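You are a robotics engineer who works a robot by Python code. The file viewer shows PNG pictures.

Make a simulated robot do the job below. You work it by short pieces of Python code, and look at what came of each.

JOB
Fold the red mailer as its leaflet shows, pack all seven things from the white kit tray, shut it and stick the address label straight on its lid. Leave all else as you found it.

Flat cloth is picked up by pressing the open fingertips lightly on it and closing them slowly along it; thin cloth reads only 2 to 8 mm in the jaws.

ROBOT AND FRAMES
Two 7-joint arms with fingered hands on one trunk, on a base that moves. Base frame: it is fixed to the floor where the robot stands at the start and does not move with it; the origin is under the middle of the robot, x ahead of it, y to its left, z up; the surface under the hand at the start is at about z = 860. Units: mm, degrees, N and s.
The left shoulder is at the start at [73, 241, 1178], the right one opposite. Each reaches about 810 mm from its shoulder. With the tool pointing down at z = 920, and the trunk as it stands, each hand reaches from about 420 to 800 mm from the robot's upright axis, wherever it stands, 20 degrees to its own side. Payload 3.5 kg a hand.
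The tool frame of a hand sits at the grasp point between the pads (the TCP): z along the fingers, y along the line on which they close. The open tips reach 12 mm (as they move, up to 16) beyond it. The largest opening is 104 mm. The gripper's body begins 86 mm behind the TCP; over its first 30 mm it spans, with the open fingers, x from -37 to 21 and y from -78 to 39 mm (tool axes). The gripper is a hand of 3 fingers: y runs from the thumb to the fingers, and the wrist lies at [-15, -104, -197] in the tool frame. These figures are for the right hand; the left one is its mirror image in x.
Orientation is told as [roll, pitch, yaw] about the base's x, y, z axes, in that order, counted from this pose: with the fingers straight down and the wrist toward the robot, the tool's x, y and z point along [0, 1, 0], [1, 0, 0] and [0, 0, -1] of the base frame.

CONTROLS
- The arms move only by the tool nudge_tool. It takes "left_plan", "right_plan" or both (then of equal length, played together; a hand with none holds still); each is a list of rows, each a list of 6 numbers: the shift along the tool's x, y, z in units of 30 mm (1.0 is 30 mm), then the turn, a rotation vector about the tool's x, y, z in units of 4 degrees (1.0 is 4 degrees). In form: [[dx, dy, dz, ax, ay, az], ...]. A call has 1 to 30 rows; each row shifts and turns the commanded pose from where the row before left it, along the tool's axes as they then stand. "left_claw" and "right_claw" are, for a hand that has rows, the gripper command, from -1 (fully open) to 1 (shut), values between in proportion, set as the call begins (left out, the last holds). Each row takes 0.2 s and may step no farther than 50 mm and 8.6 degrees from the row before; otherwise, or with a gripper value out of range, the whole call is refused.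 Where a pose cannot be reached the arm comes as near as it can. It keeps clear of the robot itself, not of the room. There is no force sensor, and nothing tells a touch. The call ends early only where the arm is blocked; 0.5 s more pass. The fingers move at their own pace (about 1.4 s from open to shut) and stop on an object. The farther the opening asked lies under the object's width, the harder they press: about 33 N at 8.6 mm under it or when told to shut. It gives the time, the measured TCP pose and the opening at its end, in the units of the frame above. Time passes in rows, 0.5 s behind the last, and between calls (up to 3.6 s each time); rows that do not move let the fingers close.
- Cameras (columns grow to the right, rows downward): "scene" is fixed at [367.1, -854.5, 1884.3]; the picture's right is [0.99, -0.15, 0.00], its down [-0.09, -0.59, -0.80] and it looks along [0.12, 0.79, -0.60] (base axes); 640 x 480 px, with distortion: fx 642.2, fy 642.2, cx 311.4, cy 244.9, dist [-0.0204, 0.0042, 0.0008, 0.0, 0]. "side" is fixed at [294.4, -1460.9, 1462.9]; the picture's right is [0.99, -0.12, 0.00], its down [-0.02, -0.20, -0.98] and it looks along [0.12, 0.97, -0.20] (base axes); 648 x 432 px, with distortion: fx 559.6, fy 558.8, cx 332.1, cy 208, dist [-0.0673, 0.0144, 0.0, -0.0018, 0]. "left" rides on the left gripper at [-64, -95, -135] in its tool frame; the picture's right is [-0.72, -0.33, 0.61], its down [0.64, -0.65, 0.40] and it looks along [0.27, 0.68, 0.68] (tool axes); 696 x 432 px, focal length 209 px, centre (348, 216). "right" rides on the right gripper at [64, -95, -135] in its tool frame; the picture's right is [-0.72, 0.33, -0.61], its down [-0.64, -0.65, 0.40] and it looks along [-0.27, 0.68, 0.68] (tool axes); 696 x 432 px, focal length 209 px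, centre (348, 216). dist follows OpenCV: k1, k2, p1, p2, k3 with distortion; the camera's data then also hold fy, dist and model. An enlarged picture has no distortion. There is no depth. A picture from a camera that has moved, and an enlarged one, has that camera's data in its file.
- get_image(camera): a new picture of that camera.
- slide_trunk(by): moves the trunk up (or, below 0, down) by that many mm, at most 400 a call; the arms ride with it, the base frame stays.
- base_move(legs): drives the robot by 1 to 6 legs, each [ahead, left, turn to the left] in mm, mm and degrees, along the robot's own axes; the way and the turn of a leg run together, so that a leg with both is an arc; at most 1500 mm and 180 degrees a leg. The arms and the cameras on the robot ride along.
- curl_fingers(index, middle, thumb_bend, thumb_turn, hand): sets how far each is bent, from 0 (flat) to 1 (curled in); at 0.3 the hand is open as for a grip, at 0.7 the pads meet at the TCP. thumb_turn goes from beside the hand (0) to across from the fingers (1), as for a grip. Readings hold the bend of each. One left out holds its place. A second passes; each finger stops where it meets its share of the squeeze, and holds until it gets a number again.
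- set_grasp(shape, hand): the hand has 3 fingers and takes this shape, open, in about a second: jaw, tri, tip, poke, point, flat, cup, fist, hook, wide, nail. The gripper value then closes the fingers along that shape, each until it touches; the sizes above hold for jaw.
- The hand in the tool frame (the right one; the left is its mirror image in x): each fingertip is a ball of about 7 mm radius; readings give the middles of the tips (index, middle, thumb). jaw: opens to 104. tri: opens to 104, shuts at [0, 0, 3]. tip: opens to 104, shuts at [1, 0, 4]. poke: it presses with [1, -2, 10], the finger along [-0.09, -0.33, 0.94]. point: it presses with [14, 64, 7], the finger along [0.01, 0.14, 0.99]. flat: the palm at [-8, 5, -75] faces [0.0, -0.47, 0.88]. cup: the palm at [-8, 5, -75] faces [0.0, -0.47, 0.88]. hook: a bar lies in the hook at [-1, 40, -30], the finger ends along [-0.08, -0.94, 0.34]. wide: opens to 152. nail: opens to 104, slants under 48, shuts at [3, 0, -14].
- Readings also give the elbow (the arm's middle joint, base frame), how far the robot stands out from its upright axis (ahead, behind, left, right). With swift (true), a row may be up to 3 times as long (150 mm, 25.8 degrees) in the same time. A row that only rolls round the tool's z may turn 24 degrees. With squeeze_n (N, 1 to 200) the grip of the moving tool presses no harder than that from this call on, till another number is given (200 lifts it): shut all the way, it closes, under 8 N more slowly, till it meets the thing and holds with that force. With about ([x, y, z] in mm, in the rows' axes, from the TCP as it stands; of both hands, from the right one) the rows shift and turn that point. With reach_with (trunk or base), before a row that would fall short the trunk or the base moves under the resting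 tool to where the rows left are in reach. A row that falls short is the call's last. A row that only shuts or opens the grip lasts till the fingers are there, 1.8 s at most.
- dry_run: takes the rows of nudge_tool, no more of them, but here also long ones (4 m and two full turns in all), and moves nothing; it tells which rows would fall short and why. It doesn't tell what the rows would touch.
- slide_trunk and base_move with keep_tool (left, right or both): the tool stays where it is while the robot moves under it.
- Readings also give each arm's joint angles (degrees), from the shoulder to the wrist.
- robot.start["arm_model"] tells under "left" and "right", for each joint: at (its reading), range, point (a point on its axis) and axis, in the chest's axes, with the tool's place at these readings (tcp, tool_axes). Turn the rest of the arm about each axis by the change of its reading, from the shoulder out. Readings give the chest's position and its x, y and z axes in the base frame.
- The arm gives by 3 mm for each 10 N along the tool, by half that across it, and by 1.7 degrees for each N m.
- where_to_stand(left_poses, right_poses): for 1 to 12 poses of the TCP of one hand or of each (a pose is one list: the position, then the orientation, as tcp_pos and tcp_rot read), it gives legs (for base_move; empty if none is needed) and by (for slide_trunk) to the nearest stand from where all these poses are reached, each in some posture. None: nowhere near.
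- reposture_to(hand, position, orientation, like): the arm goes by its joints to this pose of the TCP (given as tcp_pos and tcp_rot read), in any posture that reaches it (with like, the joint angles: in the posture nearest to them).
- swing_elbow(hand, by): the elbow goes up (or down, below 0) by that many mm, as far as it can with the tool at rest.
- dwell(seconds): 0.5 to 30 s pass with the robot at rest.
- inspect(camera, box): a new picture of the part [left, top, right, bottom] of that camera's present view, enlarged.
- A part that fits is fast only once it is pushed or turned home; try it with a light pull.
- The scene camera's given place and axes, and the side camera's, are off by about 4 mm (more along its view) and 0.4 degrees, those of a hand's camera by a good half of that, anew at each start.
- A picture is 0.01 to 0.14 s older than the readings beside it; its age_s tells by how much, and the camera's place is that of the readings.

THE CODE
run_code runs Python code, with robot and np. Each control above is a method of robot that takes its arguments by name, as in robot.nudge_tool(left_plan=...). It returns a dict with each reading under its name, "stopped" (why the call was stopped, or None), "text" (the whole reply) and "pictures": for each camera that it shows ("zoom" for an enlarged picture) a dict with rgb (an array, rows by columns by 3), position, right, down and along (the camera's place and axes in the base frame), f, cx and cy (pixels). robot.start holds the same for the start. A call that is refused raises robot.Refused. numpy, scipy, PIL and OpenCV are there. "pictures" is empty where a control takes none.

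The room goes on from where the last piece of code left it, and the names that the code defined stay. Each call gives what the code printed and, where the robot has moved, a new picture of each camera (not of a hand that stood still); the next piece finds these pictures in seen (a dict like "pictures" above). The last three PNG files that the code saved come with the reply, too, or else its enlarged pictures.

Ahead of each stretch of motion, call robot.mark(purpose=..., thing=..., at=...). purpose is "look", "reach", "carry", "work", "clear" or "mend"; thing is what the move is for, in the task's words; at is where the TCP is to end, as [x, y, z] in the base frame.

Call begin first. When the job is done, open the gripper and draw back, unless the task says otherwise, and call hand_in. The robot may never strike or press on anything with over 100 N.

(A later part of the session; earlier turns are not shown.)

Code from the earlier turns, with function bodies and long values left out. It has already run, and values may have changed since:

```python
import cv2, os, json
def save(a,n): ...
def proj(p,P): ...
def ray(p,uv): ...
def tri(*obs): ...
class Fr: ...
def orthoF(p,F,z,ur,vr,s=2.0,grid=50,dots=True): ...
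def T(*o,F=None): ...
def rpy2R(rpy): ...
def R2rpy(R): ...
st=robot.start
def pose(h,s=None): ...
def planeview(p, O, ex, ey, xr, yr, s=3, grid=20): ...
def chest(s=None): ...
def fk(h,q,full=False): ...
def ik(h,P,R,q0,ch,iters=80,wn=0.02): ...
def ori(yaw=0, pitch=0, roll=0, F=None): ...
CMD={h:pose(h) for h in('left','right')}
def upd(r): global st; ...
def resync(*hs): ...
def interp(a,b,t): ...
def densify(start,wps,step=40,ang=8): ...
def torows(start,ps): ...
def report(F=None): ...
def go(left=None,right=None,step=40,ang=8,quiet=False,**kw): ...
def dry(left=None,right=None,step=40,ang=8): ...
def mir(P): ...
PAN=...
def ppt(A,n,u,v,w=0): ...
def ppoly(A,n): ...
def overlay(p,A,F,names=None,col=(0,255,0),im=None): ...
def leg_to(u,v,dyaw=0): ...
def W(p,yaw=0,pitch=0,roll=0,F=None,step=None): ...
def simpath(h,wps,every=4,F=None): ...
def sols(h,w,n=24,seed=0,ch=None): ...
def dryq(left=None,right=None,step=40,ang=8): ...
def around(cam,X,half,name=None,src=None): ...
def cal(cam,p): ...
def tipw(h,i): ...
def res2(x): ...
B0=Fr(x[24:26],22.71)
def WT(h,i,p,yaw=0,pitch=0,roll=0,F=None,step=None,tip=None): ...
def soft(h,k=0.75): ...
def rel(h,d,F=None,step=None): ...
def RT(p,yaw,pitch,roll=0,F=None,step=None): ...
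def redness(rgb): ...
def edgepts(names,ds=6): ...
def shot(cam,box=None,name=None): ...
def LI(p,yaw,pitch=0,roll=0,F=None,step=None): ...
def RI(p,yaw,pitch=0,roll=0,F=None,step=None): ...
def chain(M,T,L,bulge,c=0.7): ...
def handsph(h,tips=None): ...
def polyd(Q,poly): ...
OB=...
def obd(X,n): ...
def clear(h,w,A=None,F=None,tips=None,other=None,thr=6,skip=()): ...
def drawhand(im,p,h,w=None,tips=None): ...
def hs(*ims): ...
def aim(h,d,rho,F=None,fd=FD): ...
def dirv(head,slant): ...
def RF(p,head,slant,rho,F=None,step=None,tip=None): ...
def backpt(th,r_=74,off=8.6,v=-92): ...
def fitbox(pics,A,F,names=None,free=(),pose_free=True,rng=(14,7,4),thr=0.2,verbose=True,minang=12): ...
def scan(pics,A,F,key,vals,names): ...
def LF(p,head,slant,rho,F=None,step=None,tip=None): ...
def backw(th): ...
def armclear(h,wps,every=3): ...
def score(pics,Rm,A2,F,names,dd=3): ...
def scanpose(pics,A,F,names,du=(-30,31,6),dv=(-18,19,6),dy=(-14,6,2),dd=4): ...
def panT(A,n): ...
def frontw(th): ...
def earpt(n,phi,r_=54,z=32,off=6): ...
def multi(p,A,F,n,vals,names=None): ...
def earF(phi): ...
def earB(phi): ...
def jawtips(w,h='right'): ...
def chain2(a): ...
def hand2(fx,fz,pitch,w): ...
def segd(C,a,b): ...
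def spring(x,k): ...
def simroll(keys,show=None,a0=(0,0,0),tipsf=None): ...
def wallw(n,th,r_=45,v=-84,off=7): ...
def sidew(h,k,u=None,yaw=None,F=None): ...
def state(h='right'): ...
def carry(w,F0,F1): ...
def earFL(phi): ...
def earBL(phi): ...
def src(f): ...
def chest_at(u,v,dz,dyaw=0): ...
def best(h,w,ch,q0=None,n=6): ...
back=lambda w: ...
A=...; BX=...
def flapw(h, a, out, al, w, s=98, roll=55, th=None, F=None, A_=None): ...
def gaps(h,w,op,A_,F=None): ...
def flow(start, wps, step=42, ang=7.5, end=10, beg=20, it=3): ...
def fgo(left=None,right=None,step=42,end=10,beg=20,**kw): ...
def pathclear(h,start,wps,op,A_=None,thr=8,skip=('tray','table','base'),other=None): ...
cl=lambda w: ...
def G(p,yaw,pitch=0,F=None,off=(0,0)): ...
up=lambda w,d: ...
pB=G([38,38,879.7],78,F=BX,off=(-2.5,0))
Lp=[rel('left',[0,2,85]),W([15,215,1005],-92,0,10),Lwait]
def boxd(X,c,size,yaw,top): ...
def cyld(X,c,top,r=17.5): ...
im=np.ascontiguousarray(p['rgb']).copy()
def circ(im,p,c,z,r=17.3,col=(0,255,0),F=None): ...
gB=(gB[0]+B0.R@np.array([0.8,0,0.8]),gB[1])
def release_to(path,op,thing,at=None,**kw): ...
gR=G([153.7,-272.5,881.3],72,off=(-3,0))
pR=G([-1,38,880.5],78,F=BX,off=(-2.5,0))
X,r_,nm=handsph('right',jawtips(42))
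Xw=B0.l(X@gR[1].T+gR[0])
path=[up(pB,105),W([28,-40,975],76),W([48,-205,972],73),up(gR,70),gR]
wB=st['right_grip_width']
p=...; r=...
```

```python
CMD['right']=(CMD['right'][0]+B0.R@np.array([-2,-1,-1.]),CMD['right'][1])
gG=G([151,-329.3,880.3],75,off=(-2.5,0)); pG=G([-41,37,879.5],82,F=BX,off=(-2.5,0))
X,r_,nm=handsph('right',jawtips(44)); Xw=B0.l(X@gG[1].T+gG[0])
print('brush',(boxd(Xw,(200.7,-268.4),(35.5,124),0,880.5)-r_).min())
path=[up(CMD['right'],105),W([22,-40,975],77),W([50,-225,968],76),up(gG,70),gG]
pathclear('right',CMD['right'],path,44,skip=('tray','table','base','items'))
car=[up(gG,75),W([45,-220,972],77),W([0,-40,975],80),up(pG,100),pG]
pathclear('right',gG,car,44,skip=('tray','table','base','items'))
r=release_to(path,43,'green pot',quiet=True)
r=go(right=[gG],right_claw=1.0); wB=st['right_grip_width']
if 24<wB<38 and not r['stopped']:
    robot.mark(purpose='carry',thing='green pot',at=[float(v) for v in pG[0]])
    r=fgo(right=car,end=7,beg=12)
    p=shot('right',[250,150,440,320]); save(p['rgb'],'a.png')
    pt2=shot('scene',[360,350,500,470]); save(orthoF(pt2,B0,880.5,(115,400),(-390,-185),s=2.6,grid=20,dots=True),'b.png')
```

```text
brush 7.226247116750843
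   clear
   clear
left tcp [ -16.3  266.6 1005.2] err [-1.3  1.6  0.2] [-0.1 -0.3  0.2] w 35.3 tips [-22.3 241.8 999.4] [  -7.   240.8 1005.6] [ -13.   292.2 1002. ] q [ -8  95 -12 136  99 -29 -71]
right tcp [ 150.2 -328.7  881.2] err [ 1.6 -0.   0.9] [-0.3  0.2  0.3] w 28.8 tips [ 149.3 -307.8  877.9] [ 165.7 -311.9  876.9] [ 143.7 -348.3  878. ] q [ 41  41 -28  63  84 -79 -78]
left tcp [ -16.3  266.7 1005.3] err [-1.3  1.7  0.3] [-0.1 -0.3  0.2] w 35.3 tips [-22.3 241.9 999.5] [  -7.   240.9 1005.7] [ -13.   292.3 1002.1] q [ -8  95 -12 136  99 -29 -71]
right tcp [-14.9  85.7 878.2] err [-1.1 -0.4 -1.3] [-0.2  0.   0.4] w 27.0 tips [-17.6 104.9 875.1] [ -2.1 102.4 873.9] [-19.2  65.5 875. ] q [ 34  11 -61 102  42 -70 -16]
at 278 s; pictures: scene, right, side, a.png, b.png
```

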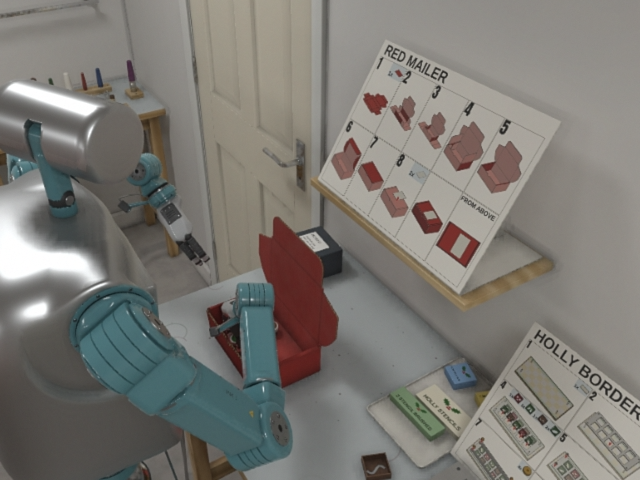

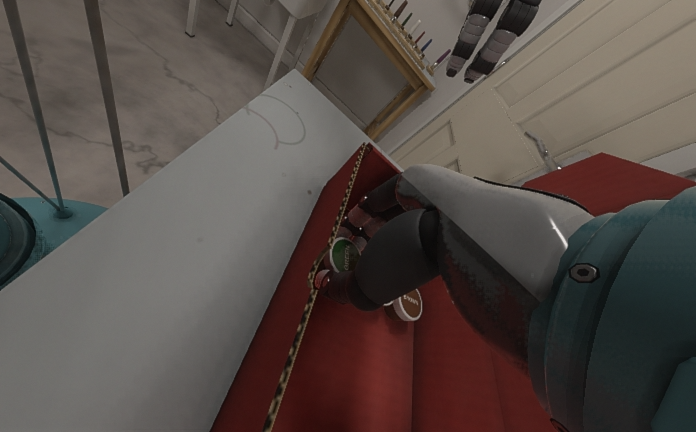

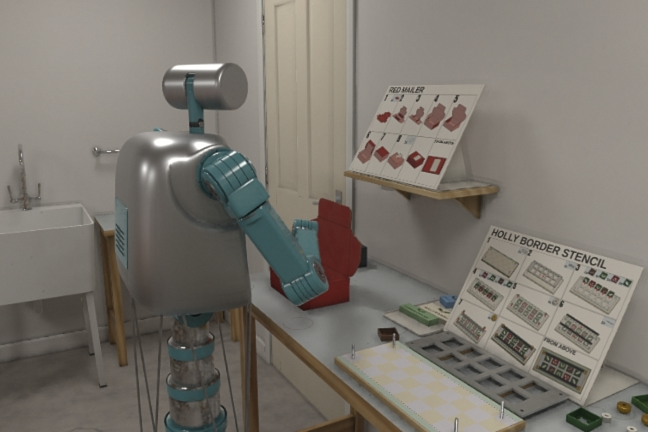

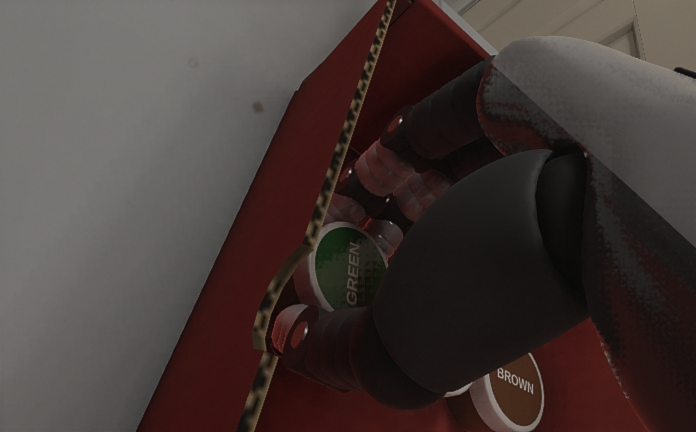

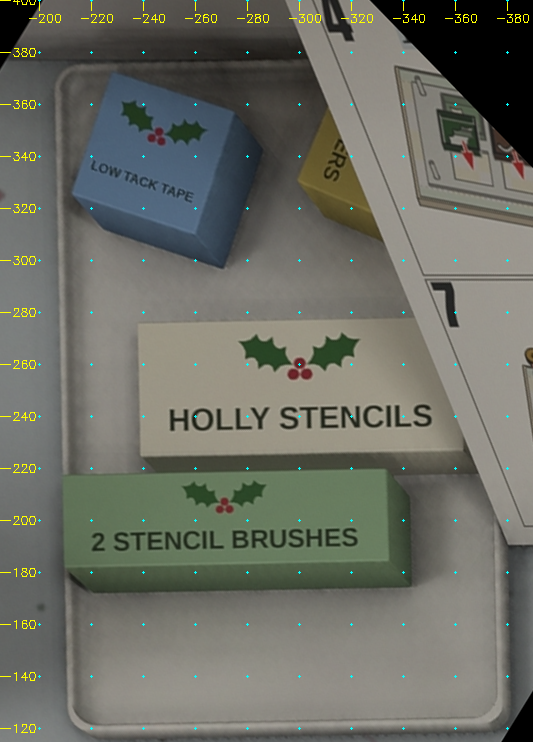

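```python
gBr=G([200,-218.5,880],0.9)
path=[up(CMD['right'],100),W([-5,-50,975],70),W([70,-245,965],35),up(gBr,65),up(gBr,16)]
pathclear('right',CMD['right'],path,43,skip=('tray','table','base','items'),thr=12)
print(dryq(right=flow(CMD['right'],path)))
r=release_to(path,43,'pack of stencil brushes',at=gBr)
p=shot('right',[240,130,500,350]); save(p['rgb'],'a.png')
save(orthoF(p,B0,880.5,(150,300),(-330,-180),s=4,grid=20,dots=True),'c.png')
pb=around('scene',BX.w([0,10,890]),55); save(orthoF(pb,BX,884.2,(-90,90),(-125,125),s=3,grid=20,dots=True),'b.png')
```

```text
[-14.  86. 895.] inL/mid0:10 inL/mid1:10 stripL/mid0:12 stripL/mid1:12
every row is in reach
True
left tcp [ -16.4  266.6 1005.3] err [-1.4  1.6  0.3] [-0.1 -0.3  0.2] w 35.3 tips [-22.4 241.8 999.5] [  -7.1  240.8 1005.7] [ -13.1  292.2 1002.1] q [ -8  95 -12 136  99 -29 -71]
right tcp [ 200.2 -218.1  897.9] err [0.2 0.4 1.9] [-0.   0.2  0.3] w 42.9 tips [ 228.1 -211.7  893.4] [ 229.  -229.8  894.9] [ 171.6 -218.5  895.3] q [ 32  27 -29  94  20 -72  28]
at 283 s; pictures: scene, right, side, a.png, c.png, b.png
```

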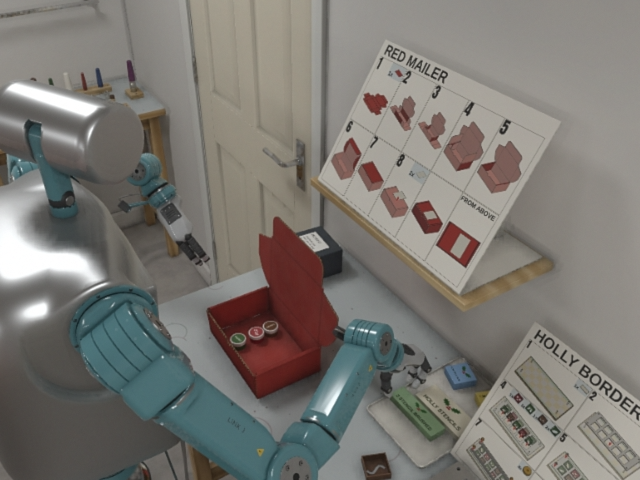

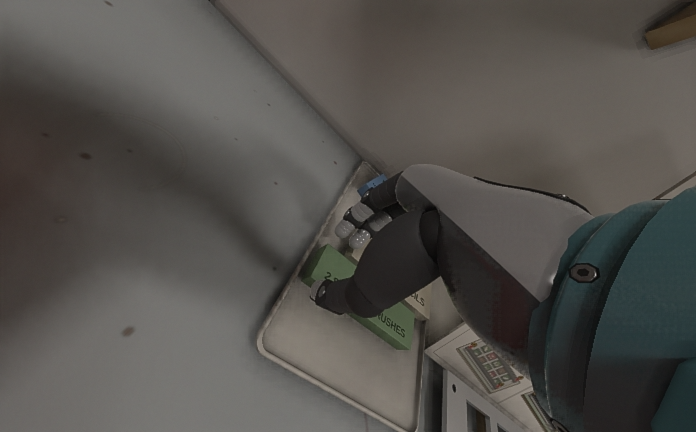

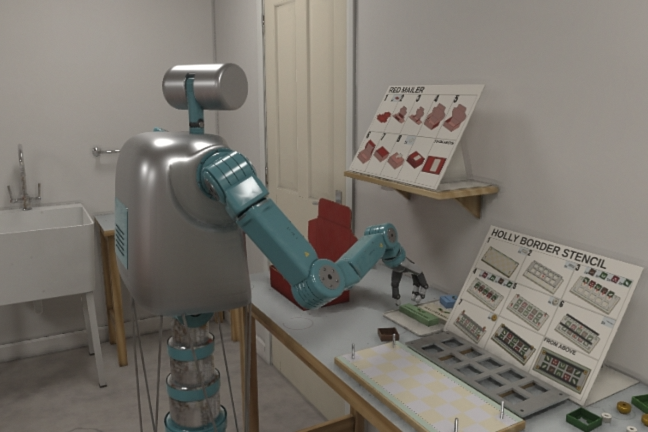

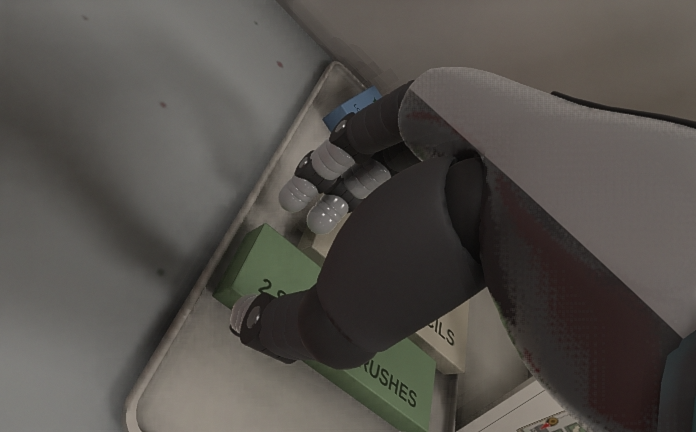

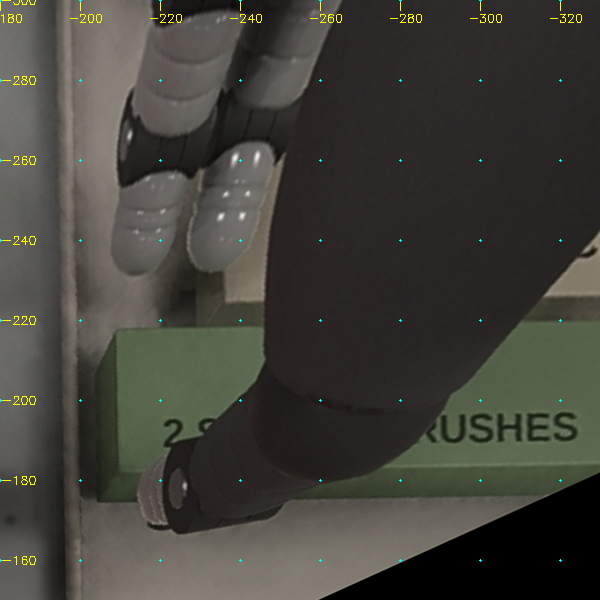

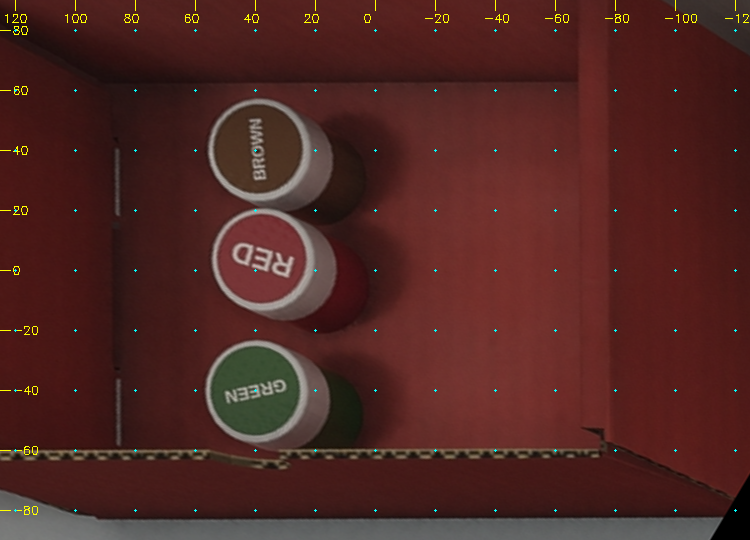

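```python
gBr=G([200.5,-218.3,879],0.9)
r=go(right=[gBr],step=7,quiet=True)
r=go(right=[gBr],right_claw=1.0,squeeze_n=25); wB=st['right_grip_width']; zg=pose('right')[0][2]
pBr=G([-49.3,38.5,900],90,F=BX)
car=[up(gBr,70),W([70,-245,972],20),W([-35,-150,978],60),W([-30,0,978],85),up(pBr,75),up(pBr,25)]
def itemclear(w,lo,hi):
    X=np.array([[x,y,z] for x in np.linspace(lo[0],hi[0],14) for y in np.linspace(lo[1],hi[1],5) for z in(lo[2],hi[2])])@w[1].T+w[0]; Xb=BX.l(X); o={}
    for n in PAN:
        R,t=panT(A,n); o[n]=(polyd((Xb-t)@R,PAN[n][3])-1.4).min()
    o['holly']=obd(B0.l(X),'holly').min(); o['wall']=obd(B0.l(X),'wall').min()
    k=min(o,key=o.get); return k,round(o[k])
pathclear('right',gBr,car,35,skip=('tray','table','base','items'),thr=10)
ic=[itemclear(w,(-115,-18,-1),(9.2,18,16)) for w in flow(gBr,car,20)]; print(ic)
if 28<wB<40 and min(c[1] for c in ic)>=5:
    robot.mark(purpose='carry',thing='pack of stencil brushes',at=[float(v) for v in pBr[0]])
    r=fgo(right=car,end=10,beg=10)
    p=shot('right',[240,150,500,400]); save(p['rgb'],'a.png')
    save(around('scene',BX.w([0,30,910]),55)['rgb'],'b.png'); save(shot('left',[270,110,450,280])['rgb'],'c.png')
```

```text
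left tcp [ -16.3  266.7 1005.2] err [-1.3  1.7  0.2] [-0.1 -0.3  0.2] w 35.3 tips [-22.3 241.9 999.4] [  -7.   240.9 1005.6] [ -13.   292.3 1002. ] q [ -8  95 -12 136  99 -29 -71]
right tcp [ 201.9 -216.1  879.9] err [1.4 2.2 0.9] [-0.   0.1  0.3] w 31.9 tips [ 225.7 -209.7  875.6] [ 224.8 -226.9  876.1] [ 180.2 -217.4  877.5] q [ 31  26 -30  91  19 -69  28]
   clear
[('holly', 41), ('holly', 41), ('holly', 43), ('holly', 49), ('holly', 58), ('holly', 69), ('holly', 80), ('holly', 93), ('flapR', 103), ('flapR', 101), ('flapR', 100), ('flapR', 102), ('flapR', 105), ('outR', 95), ('outR', 81), ('outR', 65), ('outR', 49), ('stripR', 35), ('flapR', 26), ('flapR', 25), ('flapR', 25), ('lid', 24), ('lid', 23), ('lid', 22), ('lid', 21), ('lid', 19), ('lid', 17), ('lid', 15), ('back', 14), ('back', 13), ('back', 12)]
left tcp [ -15.3  266.2 1006. ] err [-0.3  1.2  1. ] [-0.1 -0.3  0.2] w 35.3 tips [ -21.3  241.4 1000.2] [  -5.9  240.5 1006.4] [ -12.   291.8 1002.8] q [ -8  95 -12 136  99 -29 -71]
right tcp [-18.7  86.9 926.1] err [ 1.  -0.4  1.1] [-0.2  0.   0.1] w 20.8 tips [-24.8  96.7 922.9] [ -7.5 111.5 921.3] [-20.  72. 924.] q [ 38  10 -58 106  49 -78 -20]
at 289 s; pictures: scene, right, side, a.png, b.png, c.png
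```

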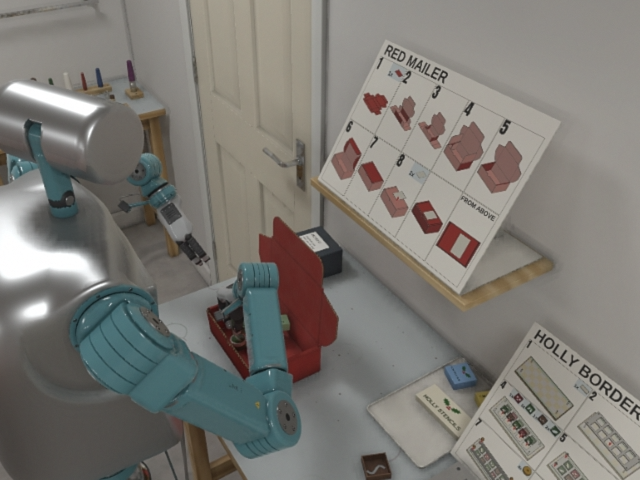

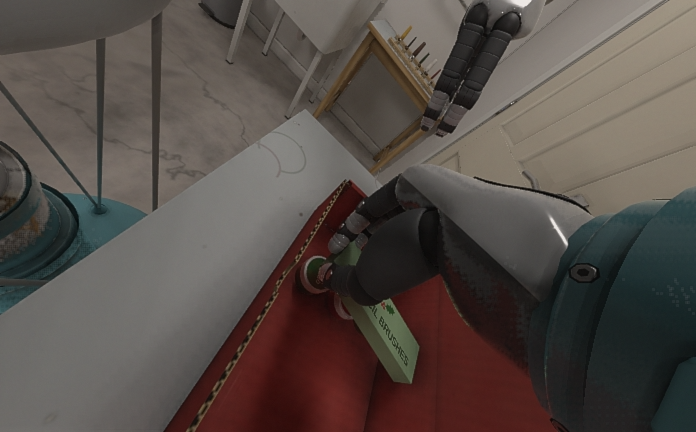

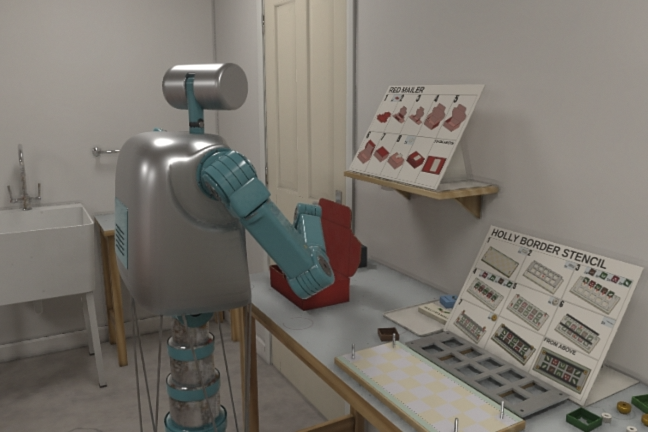

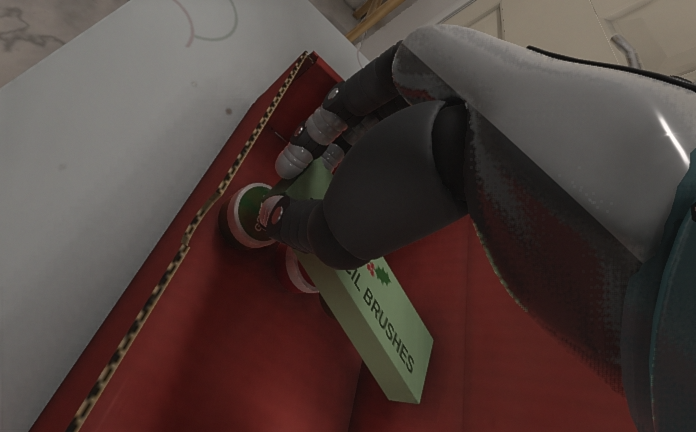

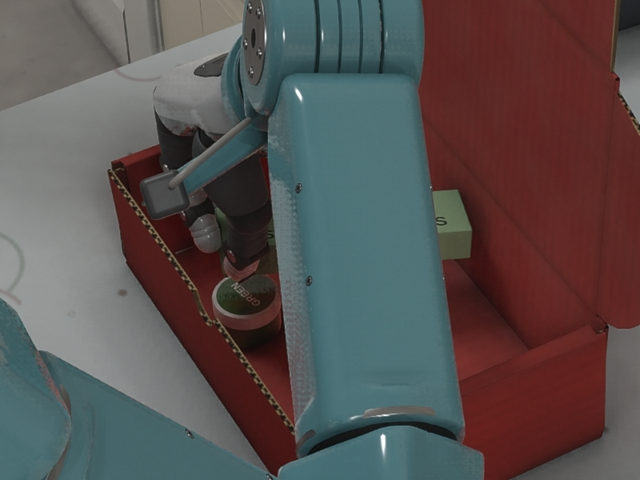

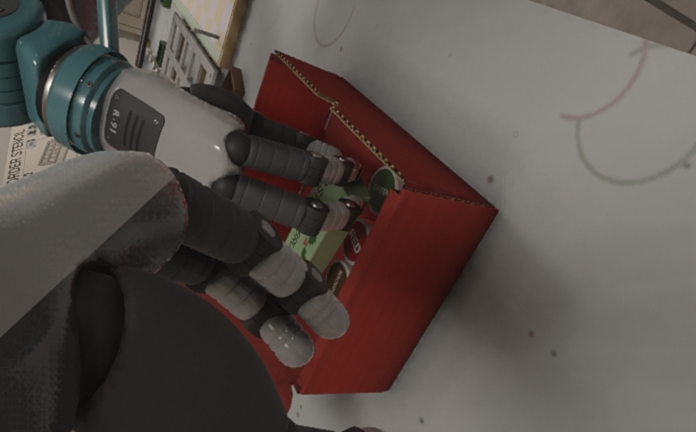

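```python
pr=shot('right',[240,150,500,400]); ps=around('scene',BX.w([0,30,910]),55)
save(hs(pr['rgb'],ps['rgb']),'a.png')
for a,b in(((434,340),(456,190)),((420,402),(472,231)),((390,400),(470,258))):
    X,e=tri((pr,a),(ps,b)); print(BX.l(X),e)
save(orthoF(pr,BX,924,(-90,90),(-60,100),s=4,grid=20,dots=True),'b.png'); report(BX)
```

```text
[ 73.   22.7 914.5] [0.6, 0.6]
[ 64.5  -8.8 915.8] [0.2, 0.2]
[ 61.9 -10.7 899.8] [0.4, 0.4]
left tcp [ -47.   217.5 1006. ] err [-0.3  1.2  1. ] [-0.1 -0.3  0.2] w 35.3 tips [ -52.7  192.6 1000.2] [ -37.4  191.8 1006.4] [ -44.   243.1 1002.8] q [ -8  95 -12 136  99 -29 -71]
right tcp [-48.3  38.1 926.1] err [ 1.  -0.4  1.1] [-0.2 -0.   0.1] w 20.8 tips [-54.5  47.9 922.9] [-37.4  62.9 921.3] [-49.4  23.2 924. ] q [ 38  10 -58 106  49 -78 -20]
at 289 s; pictures: a.png, b.png
```

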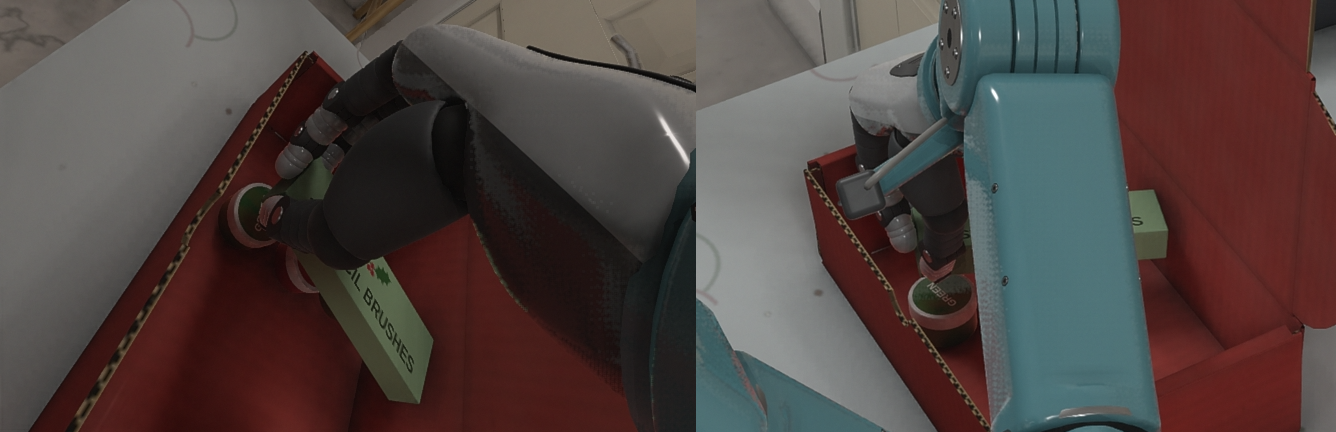

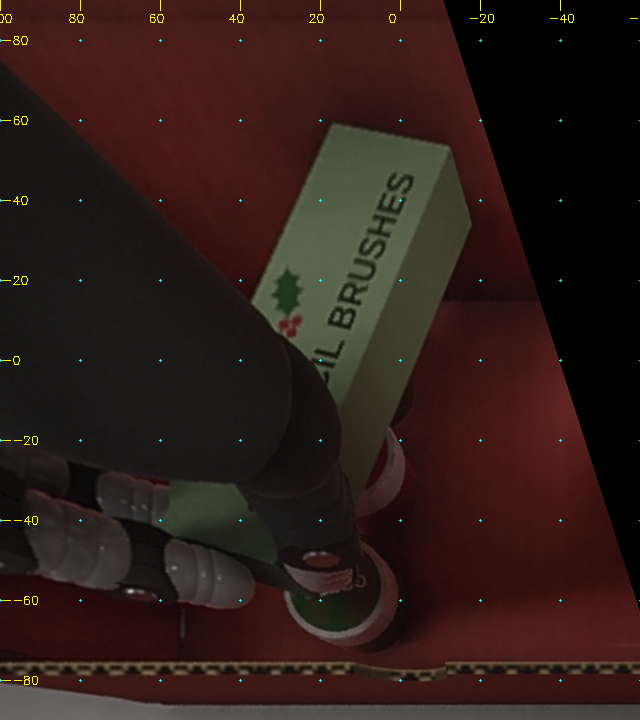

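```python
pBr=G([-53.5,35,900],105,F=BX)
print(clear('right',pBr,A,BX,thr=8))
robot.mark(purpose='carry',thing='pack of stencil brushes',at=[float(v) for v in pBr[0]])
r=go(right=[up(pBr,18),pBr],step=5,ang=4)
pr=shot('right',[240,150,500,400]); ps=around('scene',BX.w([0,30,910]),55)
save(hs(pr['rgb'],ps['rgb']),'a.png'); save(orthoF(pr,BX,900.3,(-90,90),(-60,100),s=4,grid=20,dots=True),'b.png')
```

```text
front/idx0:3 front/idx1:2 front/idx2:4
left tcp [ -15.5  266.2 1006. ] err [-0.5  1.2  1. ] [-0.1 -0.3  0.2] w 35.3 tips [ -21.5  241.4 1000.2] [  -6.2  240.4 1006.4] [ -12.2  291.8 1002.8] q [ -8  95 -12 136  99 -29 -71]
right tcp [-23.5  84.7 901.5] err [0.5 0.9 1.5] [ 0.4 -0.3  0.3] w 20.3 tips [-31.9  92.7 898.3] [-17.7 111.7 896.5] [-19.6  70.7 899.8] q [ 40  10 -60  99  60 -77 -39]
at 292 s; pictures: scene, right, side, a.png, b.png
```

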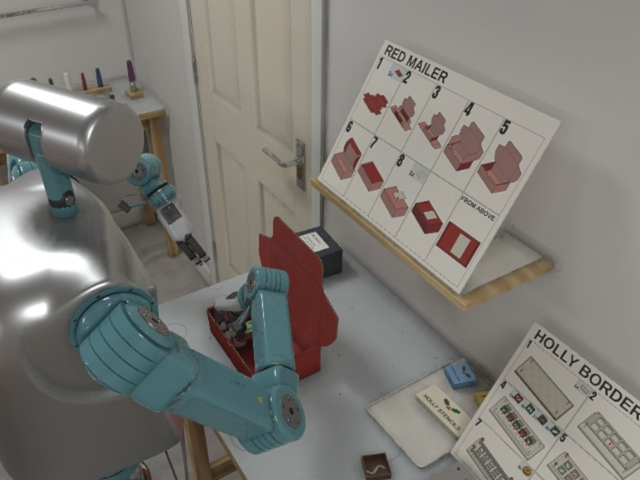

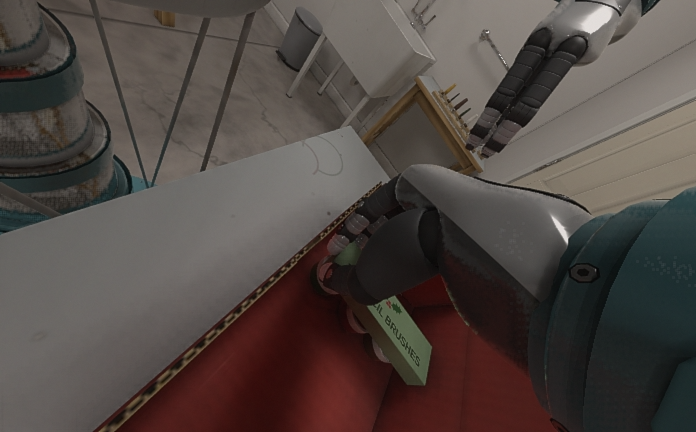

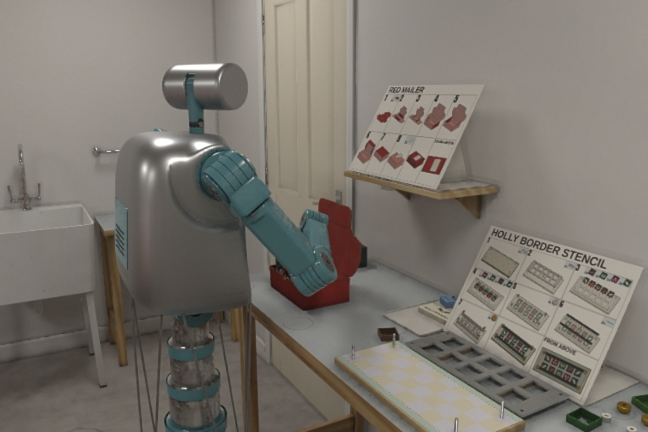

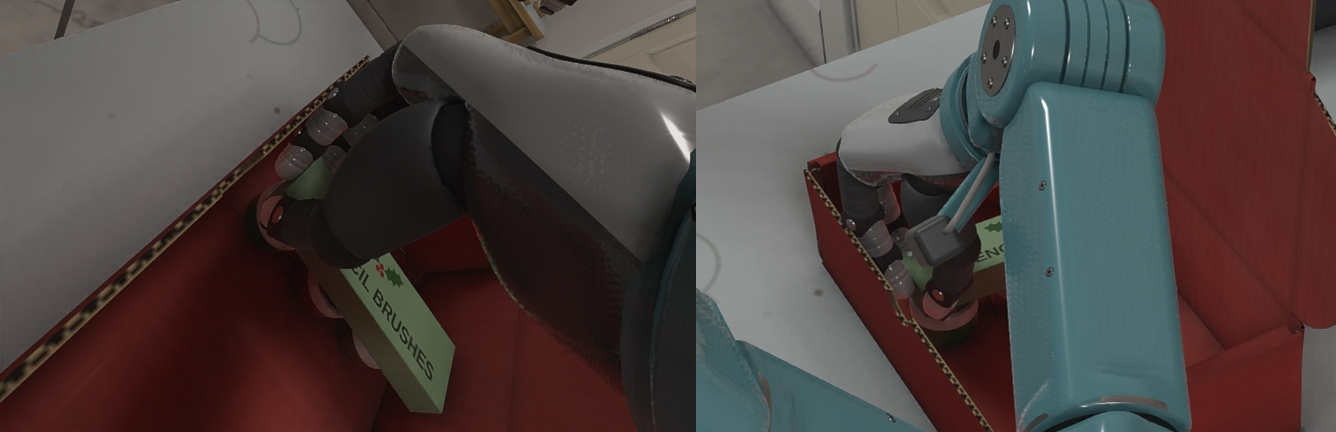

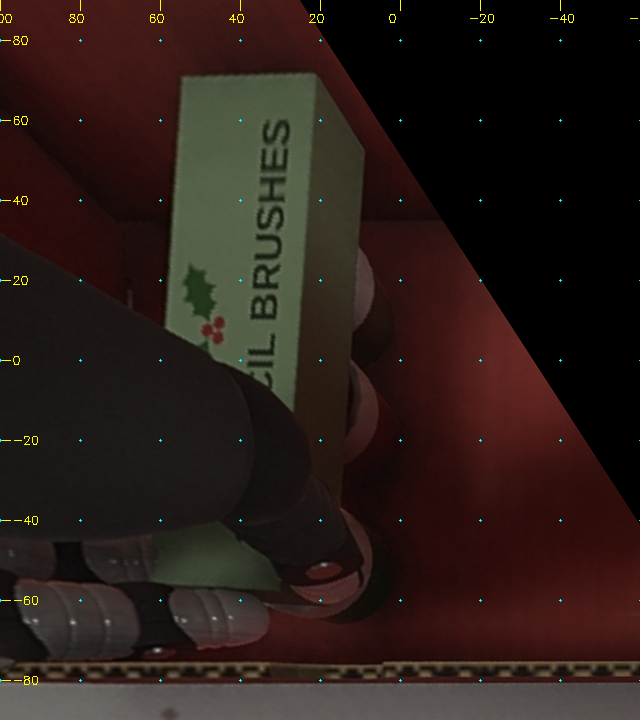

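```python
pk=shot('side',[430,165,530,232]); im=np.ascontiguousarray(pk['rgb']).copy(); save(im,'a.png')
pt3=shot('scene',[400,345,500,420]); save(orthoF(pt3,B0,883,(270,400),(-340,-195),s=5,grid=20,dots=True),'b.png')
```

```text
at 292 s; pictures: a.png, b.png
```

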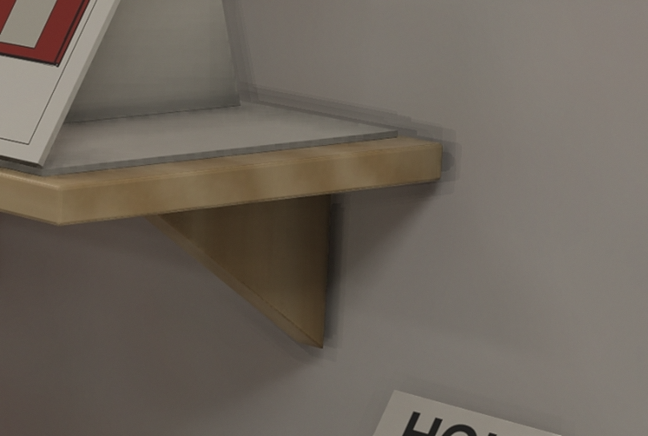

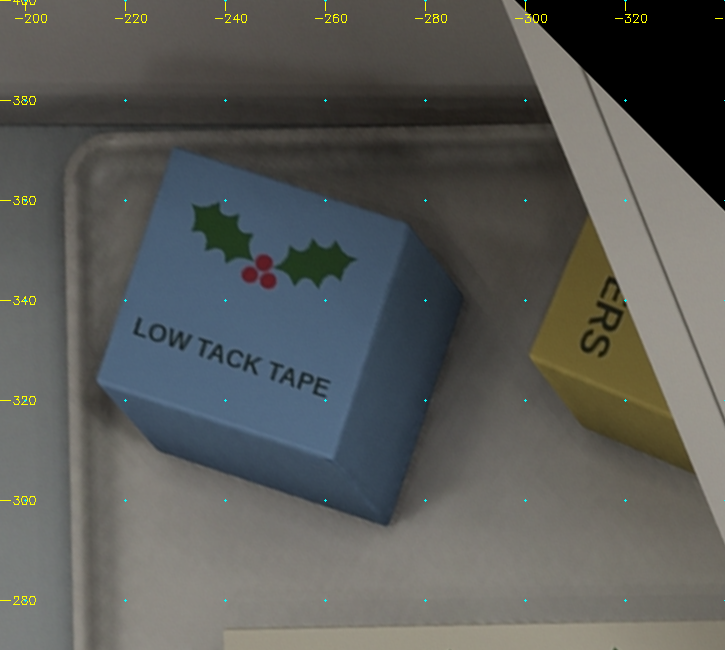

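```python
def onu(p,uv,u,F=B0):
    o,d=ray(p,uv); o=F.l(o); d=F.R.T@d; return o+d*(u-o[0])/d[0]
def onv(p,uv,v,F=B0):
    o,d=ray(p,uv); o=F.l(o); d=F.R.T@d; return o+d*(v-o[1])/d[1]
b1=onu(pk,(322,348),392); b0=onu(pk,(441,181),392); print(b1,b0,onv(pk,(156,215),b1[1]),onv(pk,(60,224),b0[1]))
bv=b1[1]; fu=onv(pk,(156,215),bv)[0]
for i in range(4):
    f=i/4; OB['brk%d'%i]=((fu+(392-fu)*f,392),(bv-5,bv+22),(1195-(1195-b1[2])*(f+0.25),1195))
def GT(c,yaw,pitch,z,off,F=None):
    return G([c[0],c[1],z],yaw,pitch,F,off)
gT=GT((339.5,-245.4),-17.9,5,879,(2,1.5))
X,r_,nm=handsph('right',jawtips(56)); Xw=B0.l(X@gT[1].T+gT[0])
for f in('idx','mid','thb'):
    m=np.array([n.startswith(f) for n in nm]); print(f,Xw[m][-1].round(1),'tape',(boxd(Xw[m],(339.5,-245.4),(49,49),-17.9,883)-r_[m]).min().round(1),'wall',(392-Xw[m,0]-r_[m]).min().round(1))
print(clear('right',gT,A,BX,tips=jawtips(56),thr=30,skip=('tray','items','table')))
path=[up(CMD['right'],85),W([-20,-50,978],85),W([50,-235,960],35),W([230,-250,915],-8,5),(gT[0]+B0.R@np.array([-3,0,32]),gT[1]),up(gT,19)]
pathclear('right',CMD['right'],path,50,skip=('tray','table','base'),thr=8)
print(dryq(right=flow(CMD['right'],path+[gT])),armclear('right',flow(CMD['right'],path+[gT])))
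```

```text
[ 392.  -289.3 1121.9] [ 392.  -351.4 1204.9] [ 294.  -289.3 1189.5] [ 189.4 -351.4 1205.7]
idx [ 372.7 -251.6  878. ] tape 2.0 wall 5.5
mid [ 367.9 -268.2  878.2] tape 2.5 wall 1.1
thb [ 303.7 -235.9  873.4] tape 5.0 wall 76.4
wall/idx0:6 wall/idx1:6 wall/idx2:6 wall/mid0:1 wall/mid1:1 wall/mid2:5 wall/palm:28
   [-24.  84. 916.] front/idx1:1 front/idx2:1
   [-24.  84. 930.] front/idx1:8 front/idx2:4
   [ 335. -247.  905.] items/thb2:6 wall/mid0:5 wall/mid1:5
   [ 337. -247.  898.] items/idx2:4 items/mid2:4 items/thb2:-1 wall/idx0:6 wall/idx1:6 wall/idx2:7 wall/mid0:2 wall/mid1:2 wall/mid2:7
every row is in reach
True (58, 'shelf', 19)
at 292 s; pictures: scene, side
```

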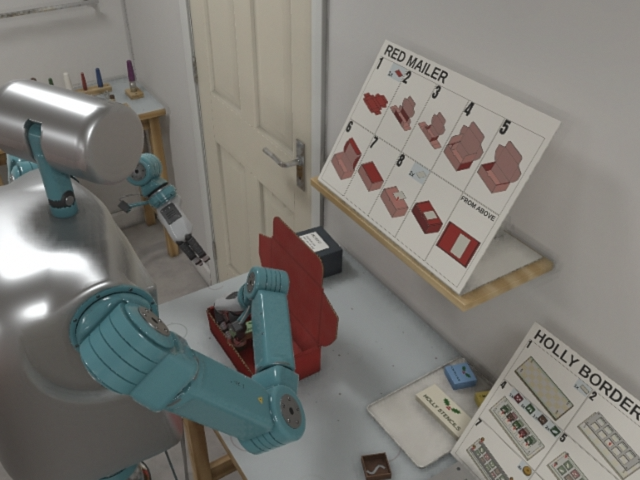

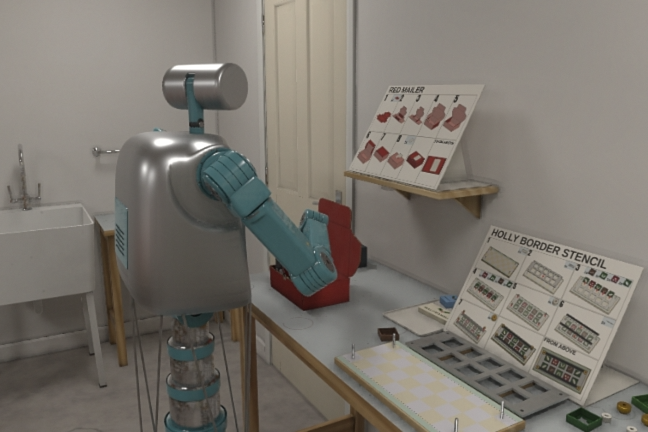

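```python
gT=GT((339.5,-245.4),-17.9,3,879,(-1,10.5))
X,r_,nm=handsph('right',jawtips(76)); Xw=B0.l(X@gT[1].T+gT[0])
for f in('idx','mid','thb'):
    m=np.array([n.startswith(f) for n in nm]); print(f,Xw[m][-1].round(1),'tape',(boxd(Xw[m],(339.5,-245.4),(49,49),-17.9,883)-r_[m]).min().round(1),'wall',(392-Xw[m,0]-r_[m]).min().round(1),'sten',(boxd(Xw[m],(252,-299),(51,123),0.9,877.5)-r_[m]).min().round(1))
path=[up(CMD['right'],85),W([-20,-50,978],85),W([50,-235,960],35),W([230,-250,918],-8,4),(gT[0]+B0.R@np.array([-3,0,34]),gT[1]),up(gT,21)]
fl=flow(CMD['right'],path,end=8,beg=14); k=next(i for i,w in enumerate(fl) if B0.l(w[0])[0]>110)
robot.mark(purpose='reach',thing='low tack tape',at=[float(v) for v in gT[0]])
r=go(right=[CMD['right']]+fl[:k],ang=8.5,right_claw=cl(42),quiet=True)
if not r['stopped']: r=go(right=fl[k:],ang=8.5,right_claw=cl(76))
p=shot('right',[240,130,500,380]); save(p['rgb'],'a.png')
save(orthoF(p,B0,883,(270,400),(-380,-195),s=4,grid=20,dots=True),'c.png')
pb=around('scene',BX.w([0,10,890]),55); save(orthoF(pb,BX,900.3,(-90,90),(-125,125),s=3,grid=20,dots=True),'b.png')
```

```text
idx [ 374.5 -249.   877.3] tape 2.9 wall 6.8 sten 90.8
mid [ 369.7 -265.7  877. ] tape 3.5 wall 4.0 sten 85.7
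thb [ 286.4 -227.2  873.9] tape 24.1 wall 81.1 sten 6.2
left tcp [ -15.4  266.3 1005.9] err [-0.4  1.3  0.9] [-0.1 -0.3  0.2] w 35.3 tips [ -21.4  241.5 1000.1] [  -6.   240.5 1006.3] [ -12.1  291.9 1002.7] q [ -8  95 -12 136  99 -29 -71]
right tcp [ 328.8 -240.9  899.2] err [-1.   0.3 -0.3] [-0.   0.3  0.3] w 77.9 tips [ 373.4 -248.1  896.8] [ 368.6 -265.   897.1] [ 284.8 -227.3  893.4] q [ 53  11 -27  50   4 -60  36]
at 299 s; pictures: scene, right, side, a.png, c.png, b.png
```

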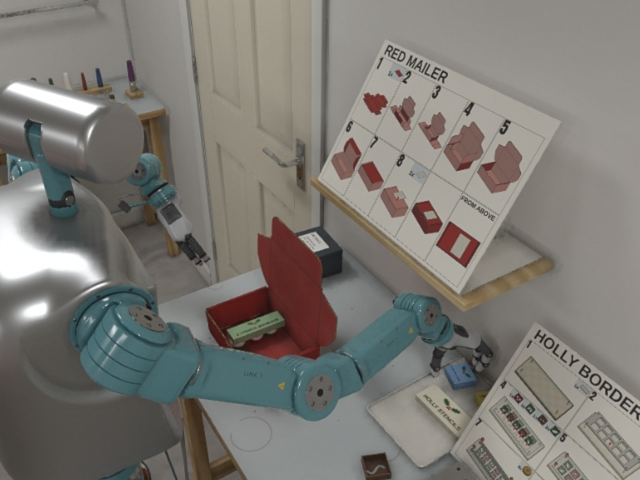

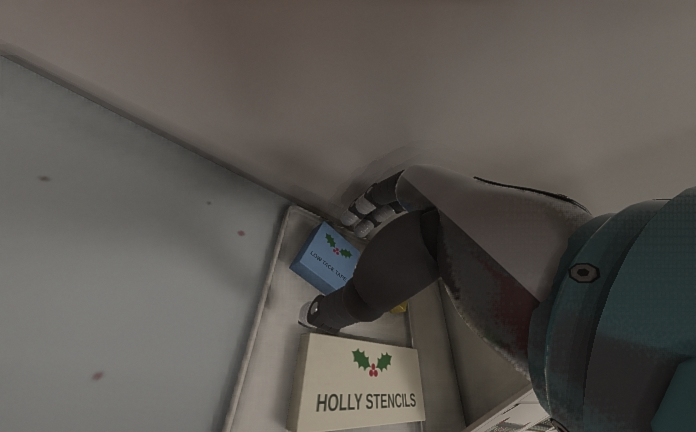

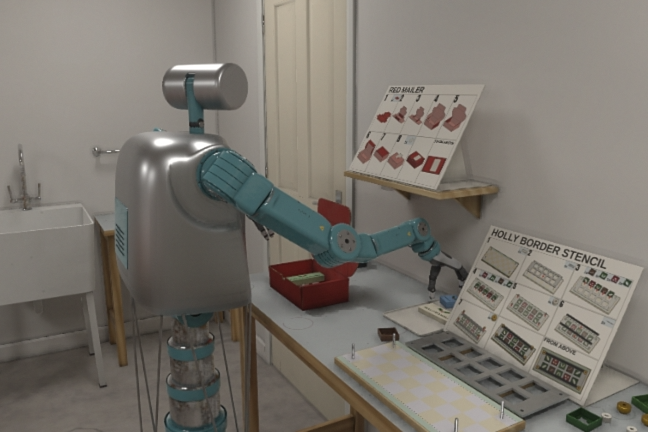

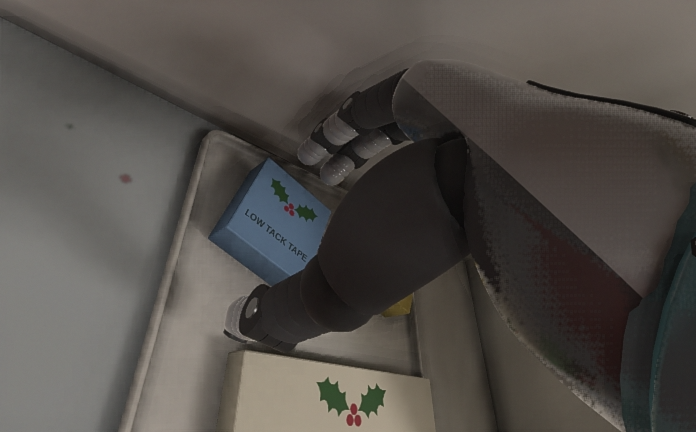

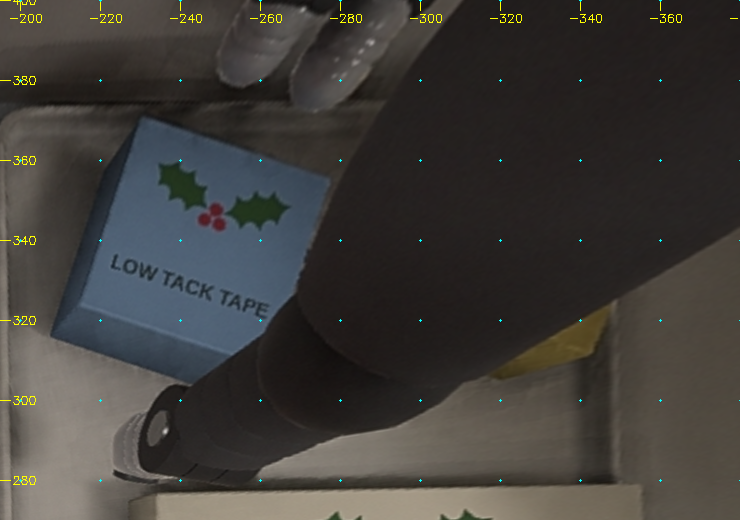

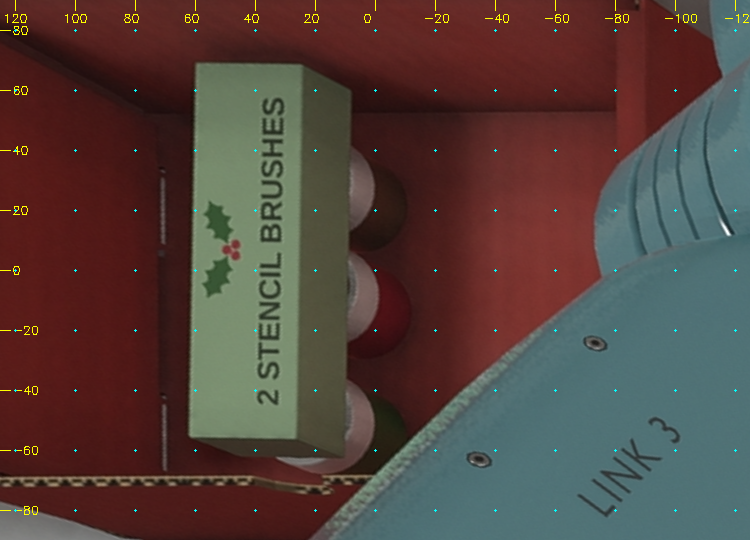

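```python
gT=(gT[0]+B0.R@np.array([1.5,-0.3,0.5]),gT[1])
r=go(right=[gT],step=7)
r=go(right=[gT],right_claw=1.0,squeeze_n=15); wB=st['right_grip_width']
pT=G([29,-30,879.3],84,3,BX,(-1,0))
car=[(gT[0]+B0.R@np.array([-4,0,38]),gT[1]),W([230,-250,925],-8,3),W([45,-235,968],35,3),W([25,-70,975],75,3),up(pT,100),pT]
pathclear('right',gT,car,50,skip=('tray','table','base','items','wall'),thr=8)
print(clear('right',pT,A,BX,tips=jawtips(56),thr=15))
print(min((itemclear(w,(-26,-25,-4),(24,25,16)) for w in flow(gT,car,20)),key=lambda c:c[1]))
if 42<wB<53:
    robot.mark(purpose='carry',thing='low tack tape',at=[float(v) for v in pT[0]])
    car[-1]=up(pT,10)
    r=fgo(right=car,end=9,beg=10)
    p=shot('right',[240,150,500,400]); save(p['rgb'],'a.png'); save(orthoF(p,BX,892,(-90,90),(-110,80),s=4,grid=20,dots=True),'b.png')
    pt3=shot('scene',[400,345,500,420]); save(pt3['rgb'],'c.png')
```

```text
left tcp [ -15.4  266.1 1006. ] err [-0.4  1.1  1. ] [-0.1 -0.3  0.2] w 35.3 tips [ -21.4  241.3 1000.2] [  -6.1  240.3 1006.4] [ -12.1  291.7 1002.8] q [ -8  95 -12 136  99 -29 -71]
right tcp [ 333.4 -241.2  879.3] err [2.1 0.3 0.3] [0.1 0.2 0.4] w 77.9 tips [ 378.  -248.4  877. ] [ 373.3 -265.2  877.3] [ 289.4 -227.7  873.4] q [ 54   9 -27  44   4 -55  36]
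left tcp [ -15.4  266.2 1006. ] err [-0.4  1.2  1. ] [-0.2 -0.3  0.2] w 35.3 tips [ -21.4  241.4 1000.3] [  -6.1  240.4 1006.4] [ -12.1  291.8 1002.8] q [ -8  95 -12 136  99 -29 -71]
right tcp [ 333.2 -241.2  879.1] err [1.9 0.3 0.1] [-0.1  0.1  0.2] w 44.3 tips [ 360.8 -244.3  876.4] [ 354.1 -259.4  876.5] [ 301.1 -230.4  874.3] q [ 54   9 -27  44   4 -55  37]
   [ 57.  18. 879.] flapR/wrist:7
base/idx2:8 base/mid2:8 base/thb2:5 flapR/wrist:7 inR/thb0:15 inR/thb1:15 table/idx2:10 table/mid2:10 table/thb2:8
('base', -1)
left tcp [ -15.3  266.1 1006. ] err [-0.3  1.1  1. ] [-0.1 -0.3  0.2] w 35.3 tips [ -21.3  241.3 1000.2] [  -6.   240.4 1006.4] [ -12.   291.8 1002.8] q [ -8  95 -12 136  99 -29 -71]
right tcp [ 58.8  18.1 889.2] err [ 2.   0.1 -0.1] [0.1 0.3 0.2] w 42.9 tips [ 55.5  44.5 886.5] [ 72.5  42.1 886.6] [ 54.  -14.  884.3] q [ 37  18 -50  96  59 -69 -34]
at 306 s; pictures: scene, right, side, a.png, b.png, c.png
```

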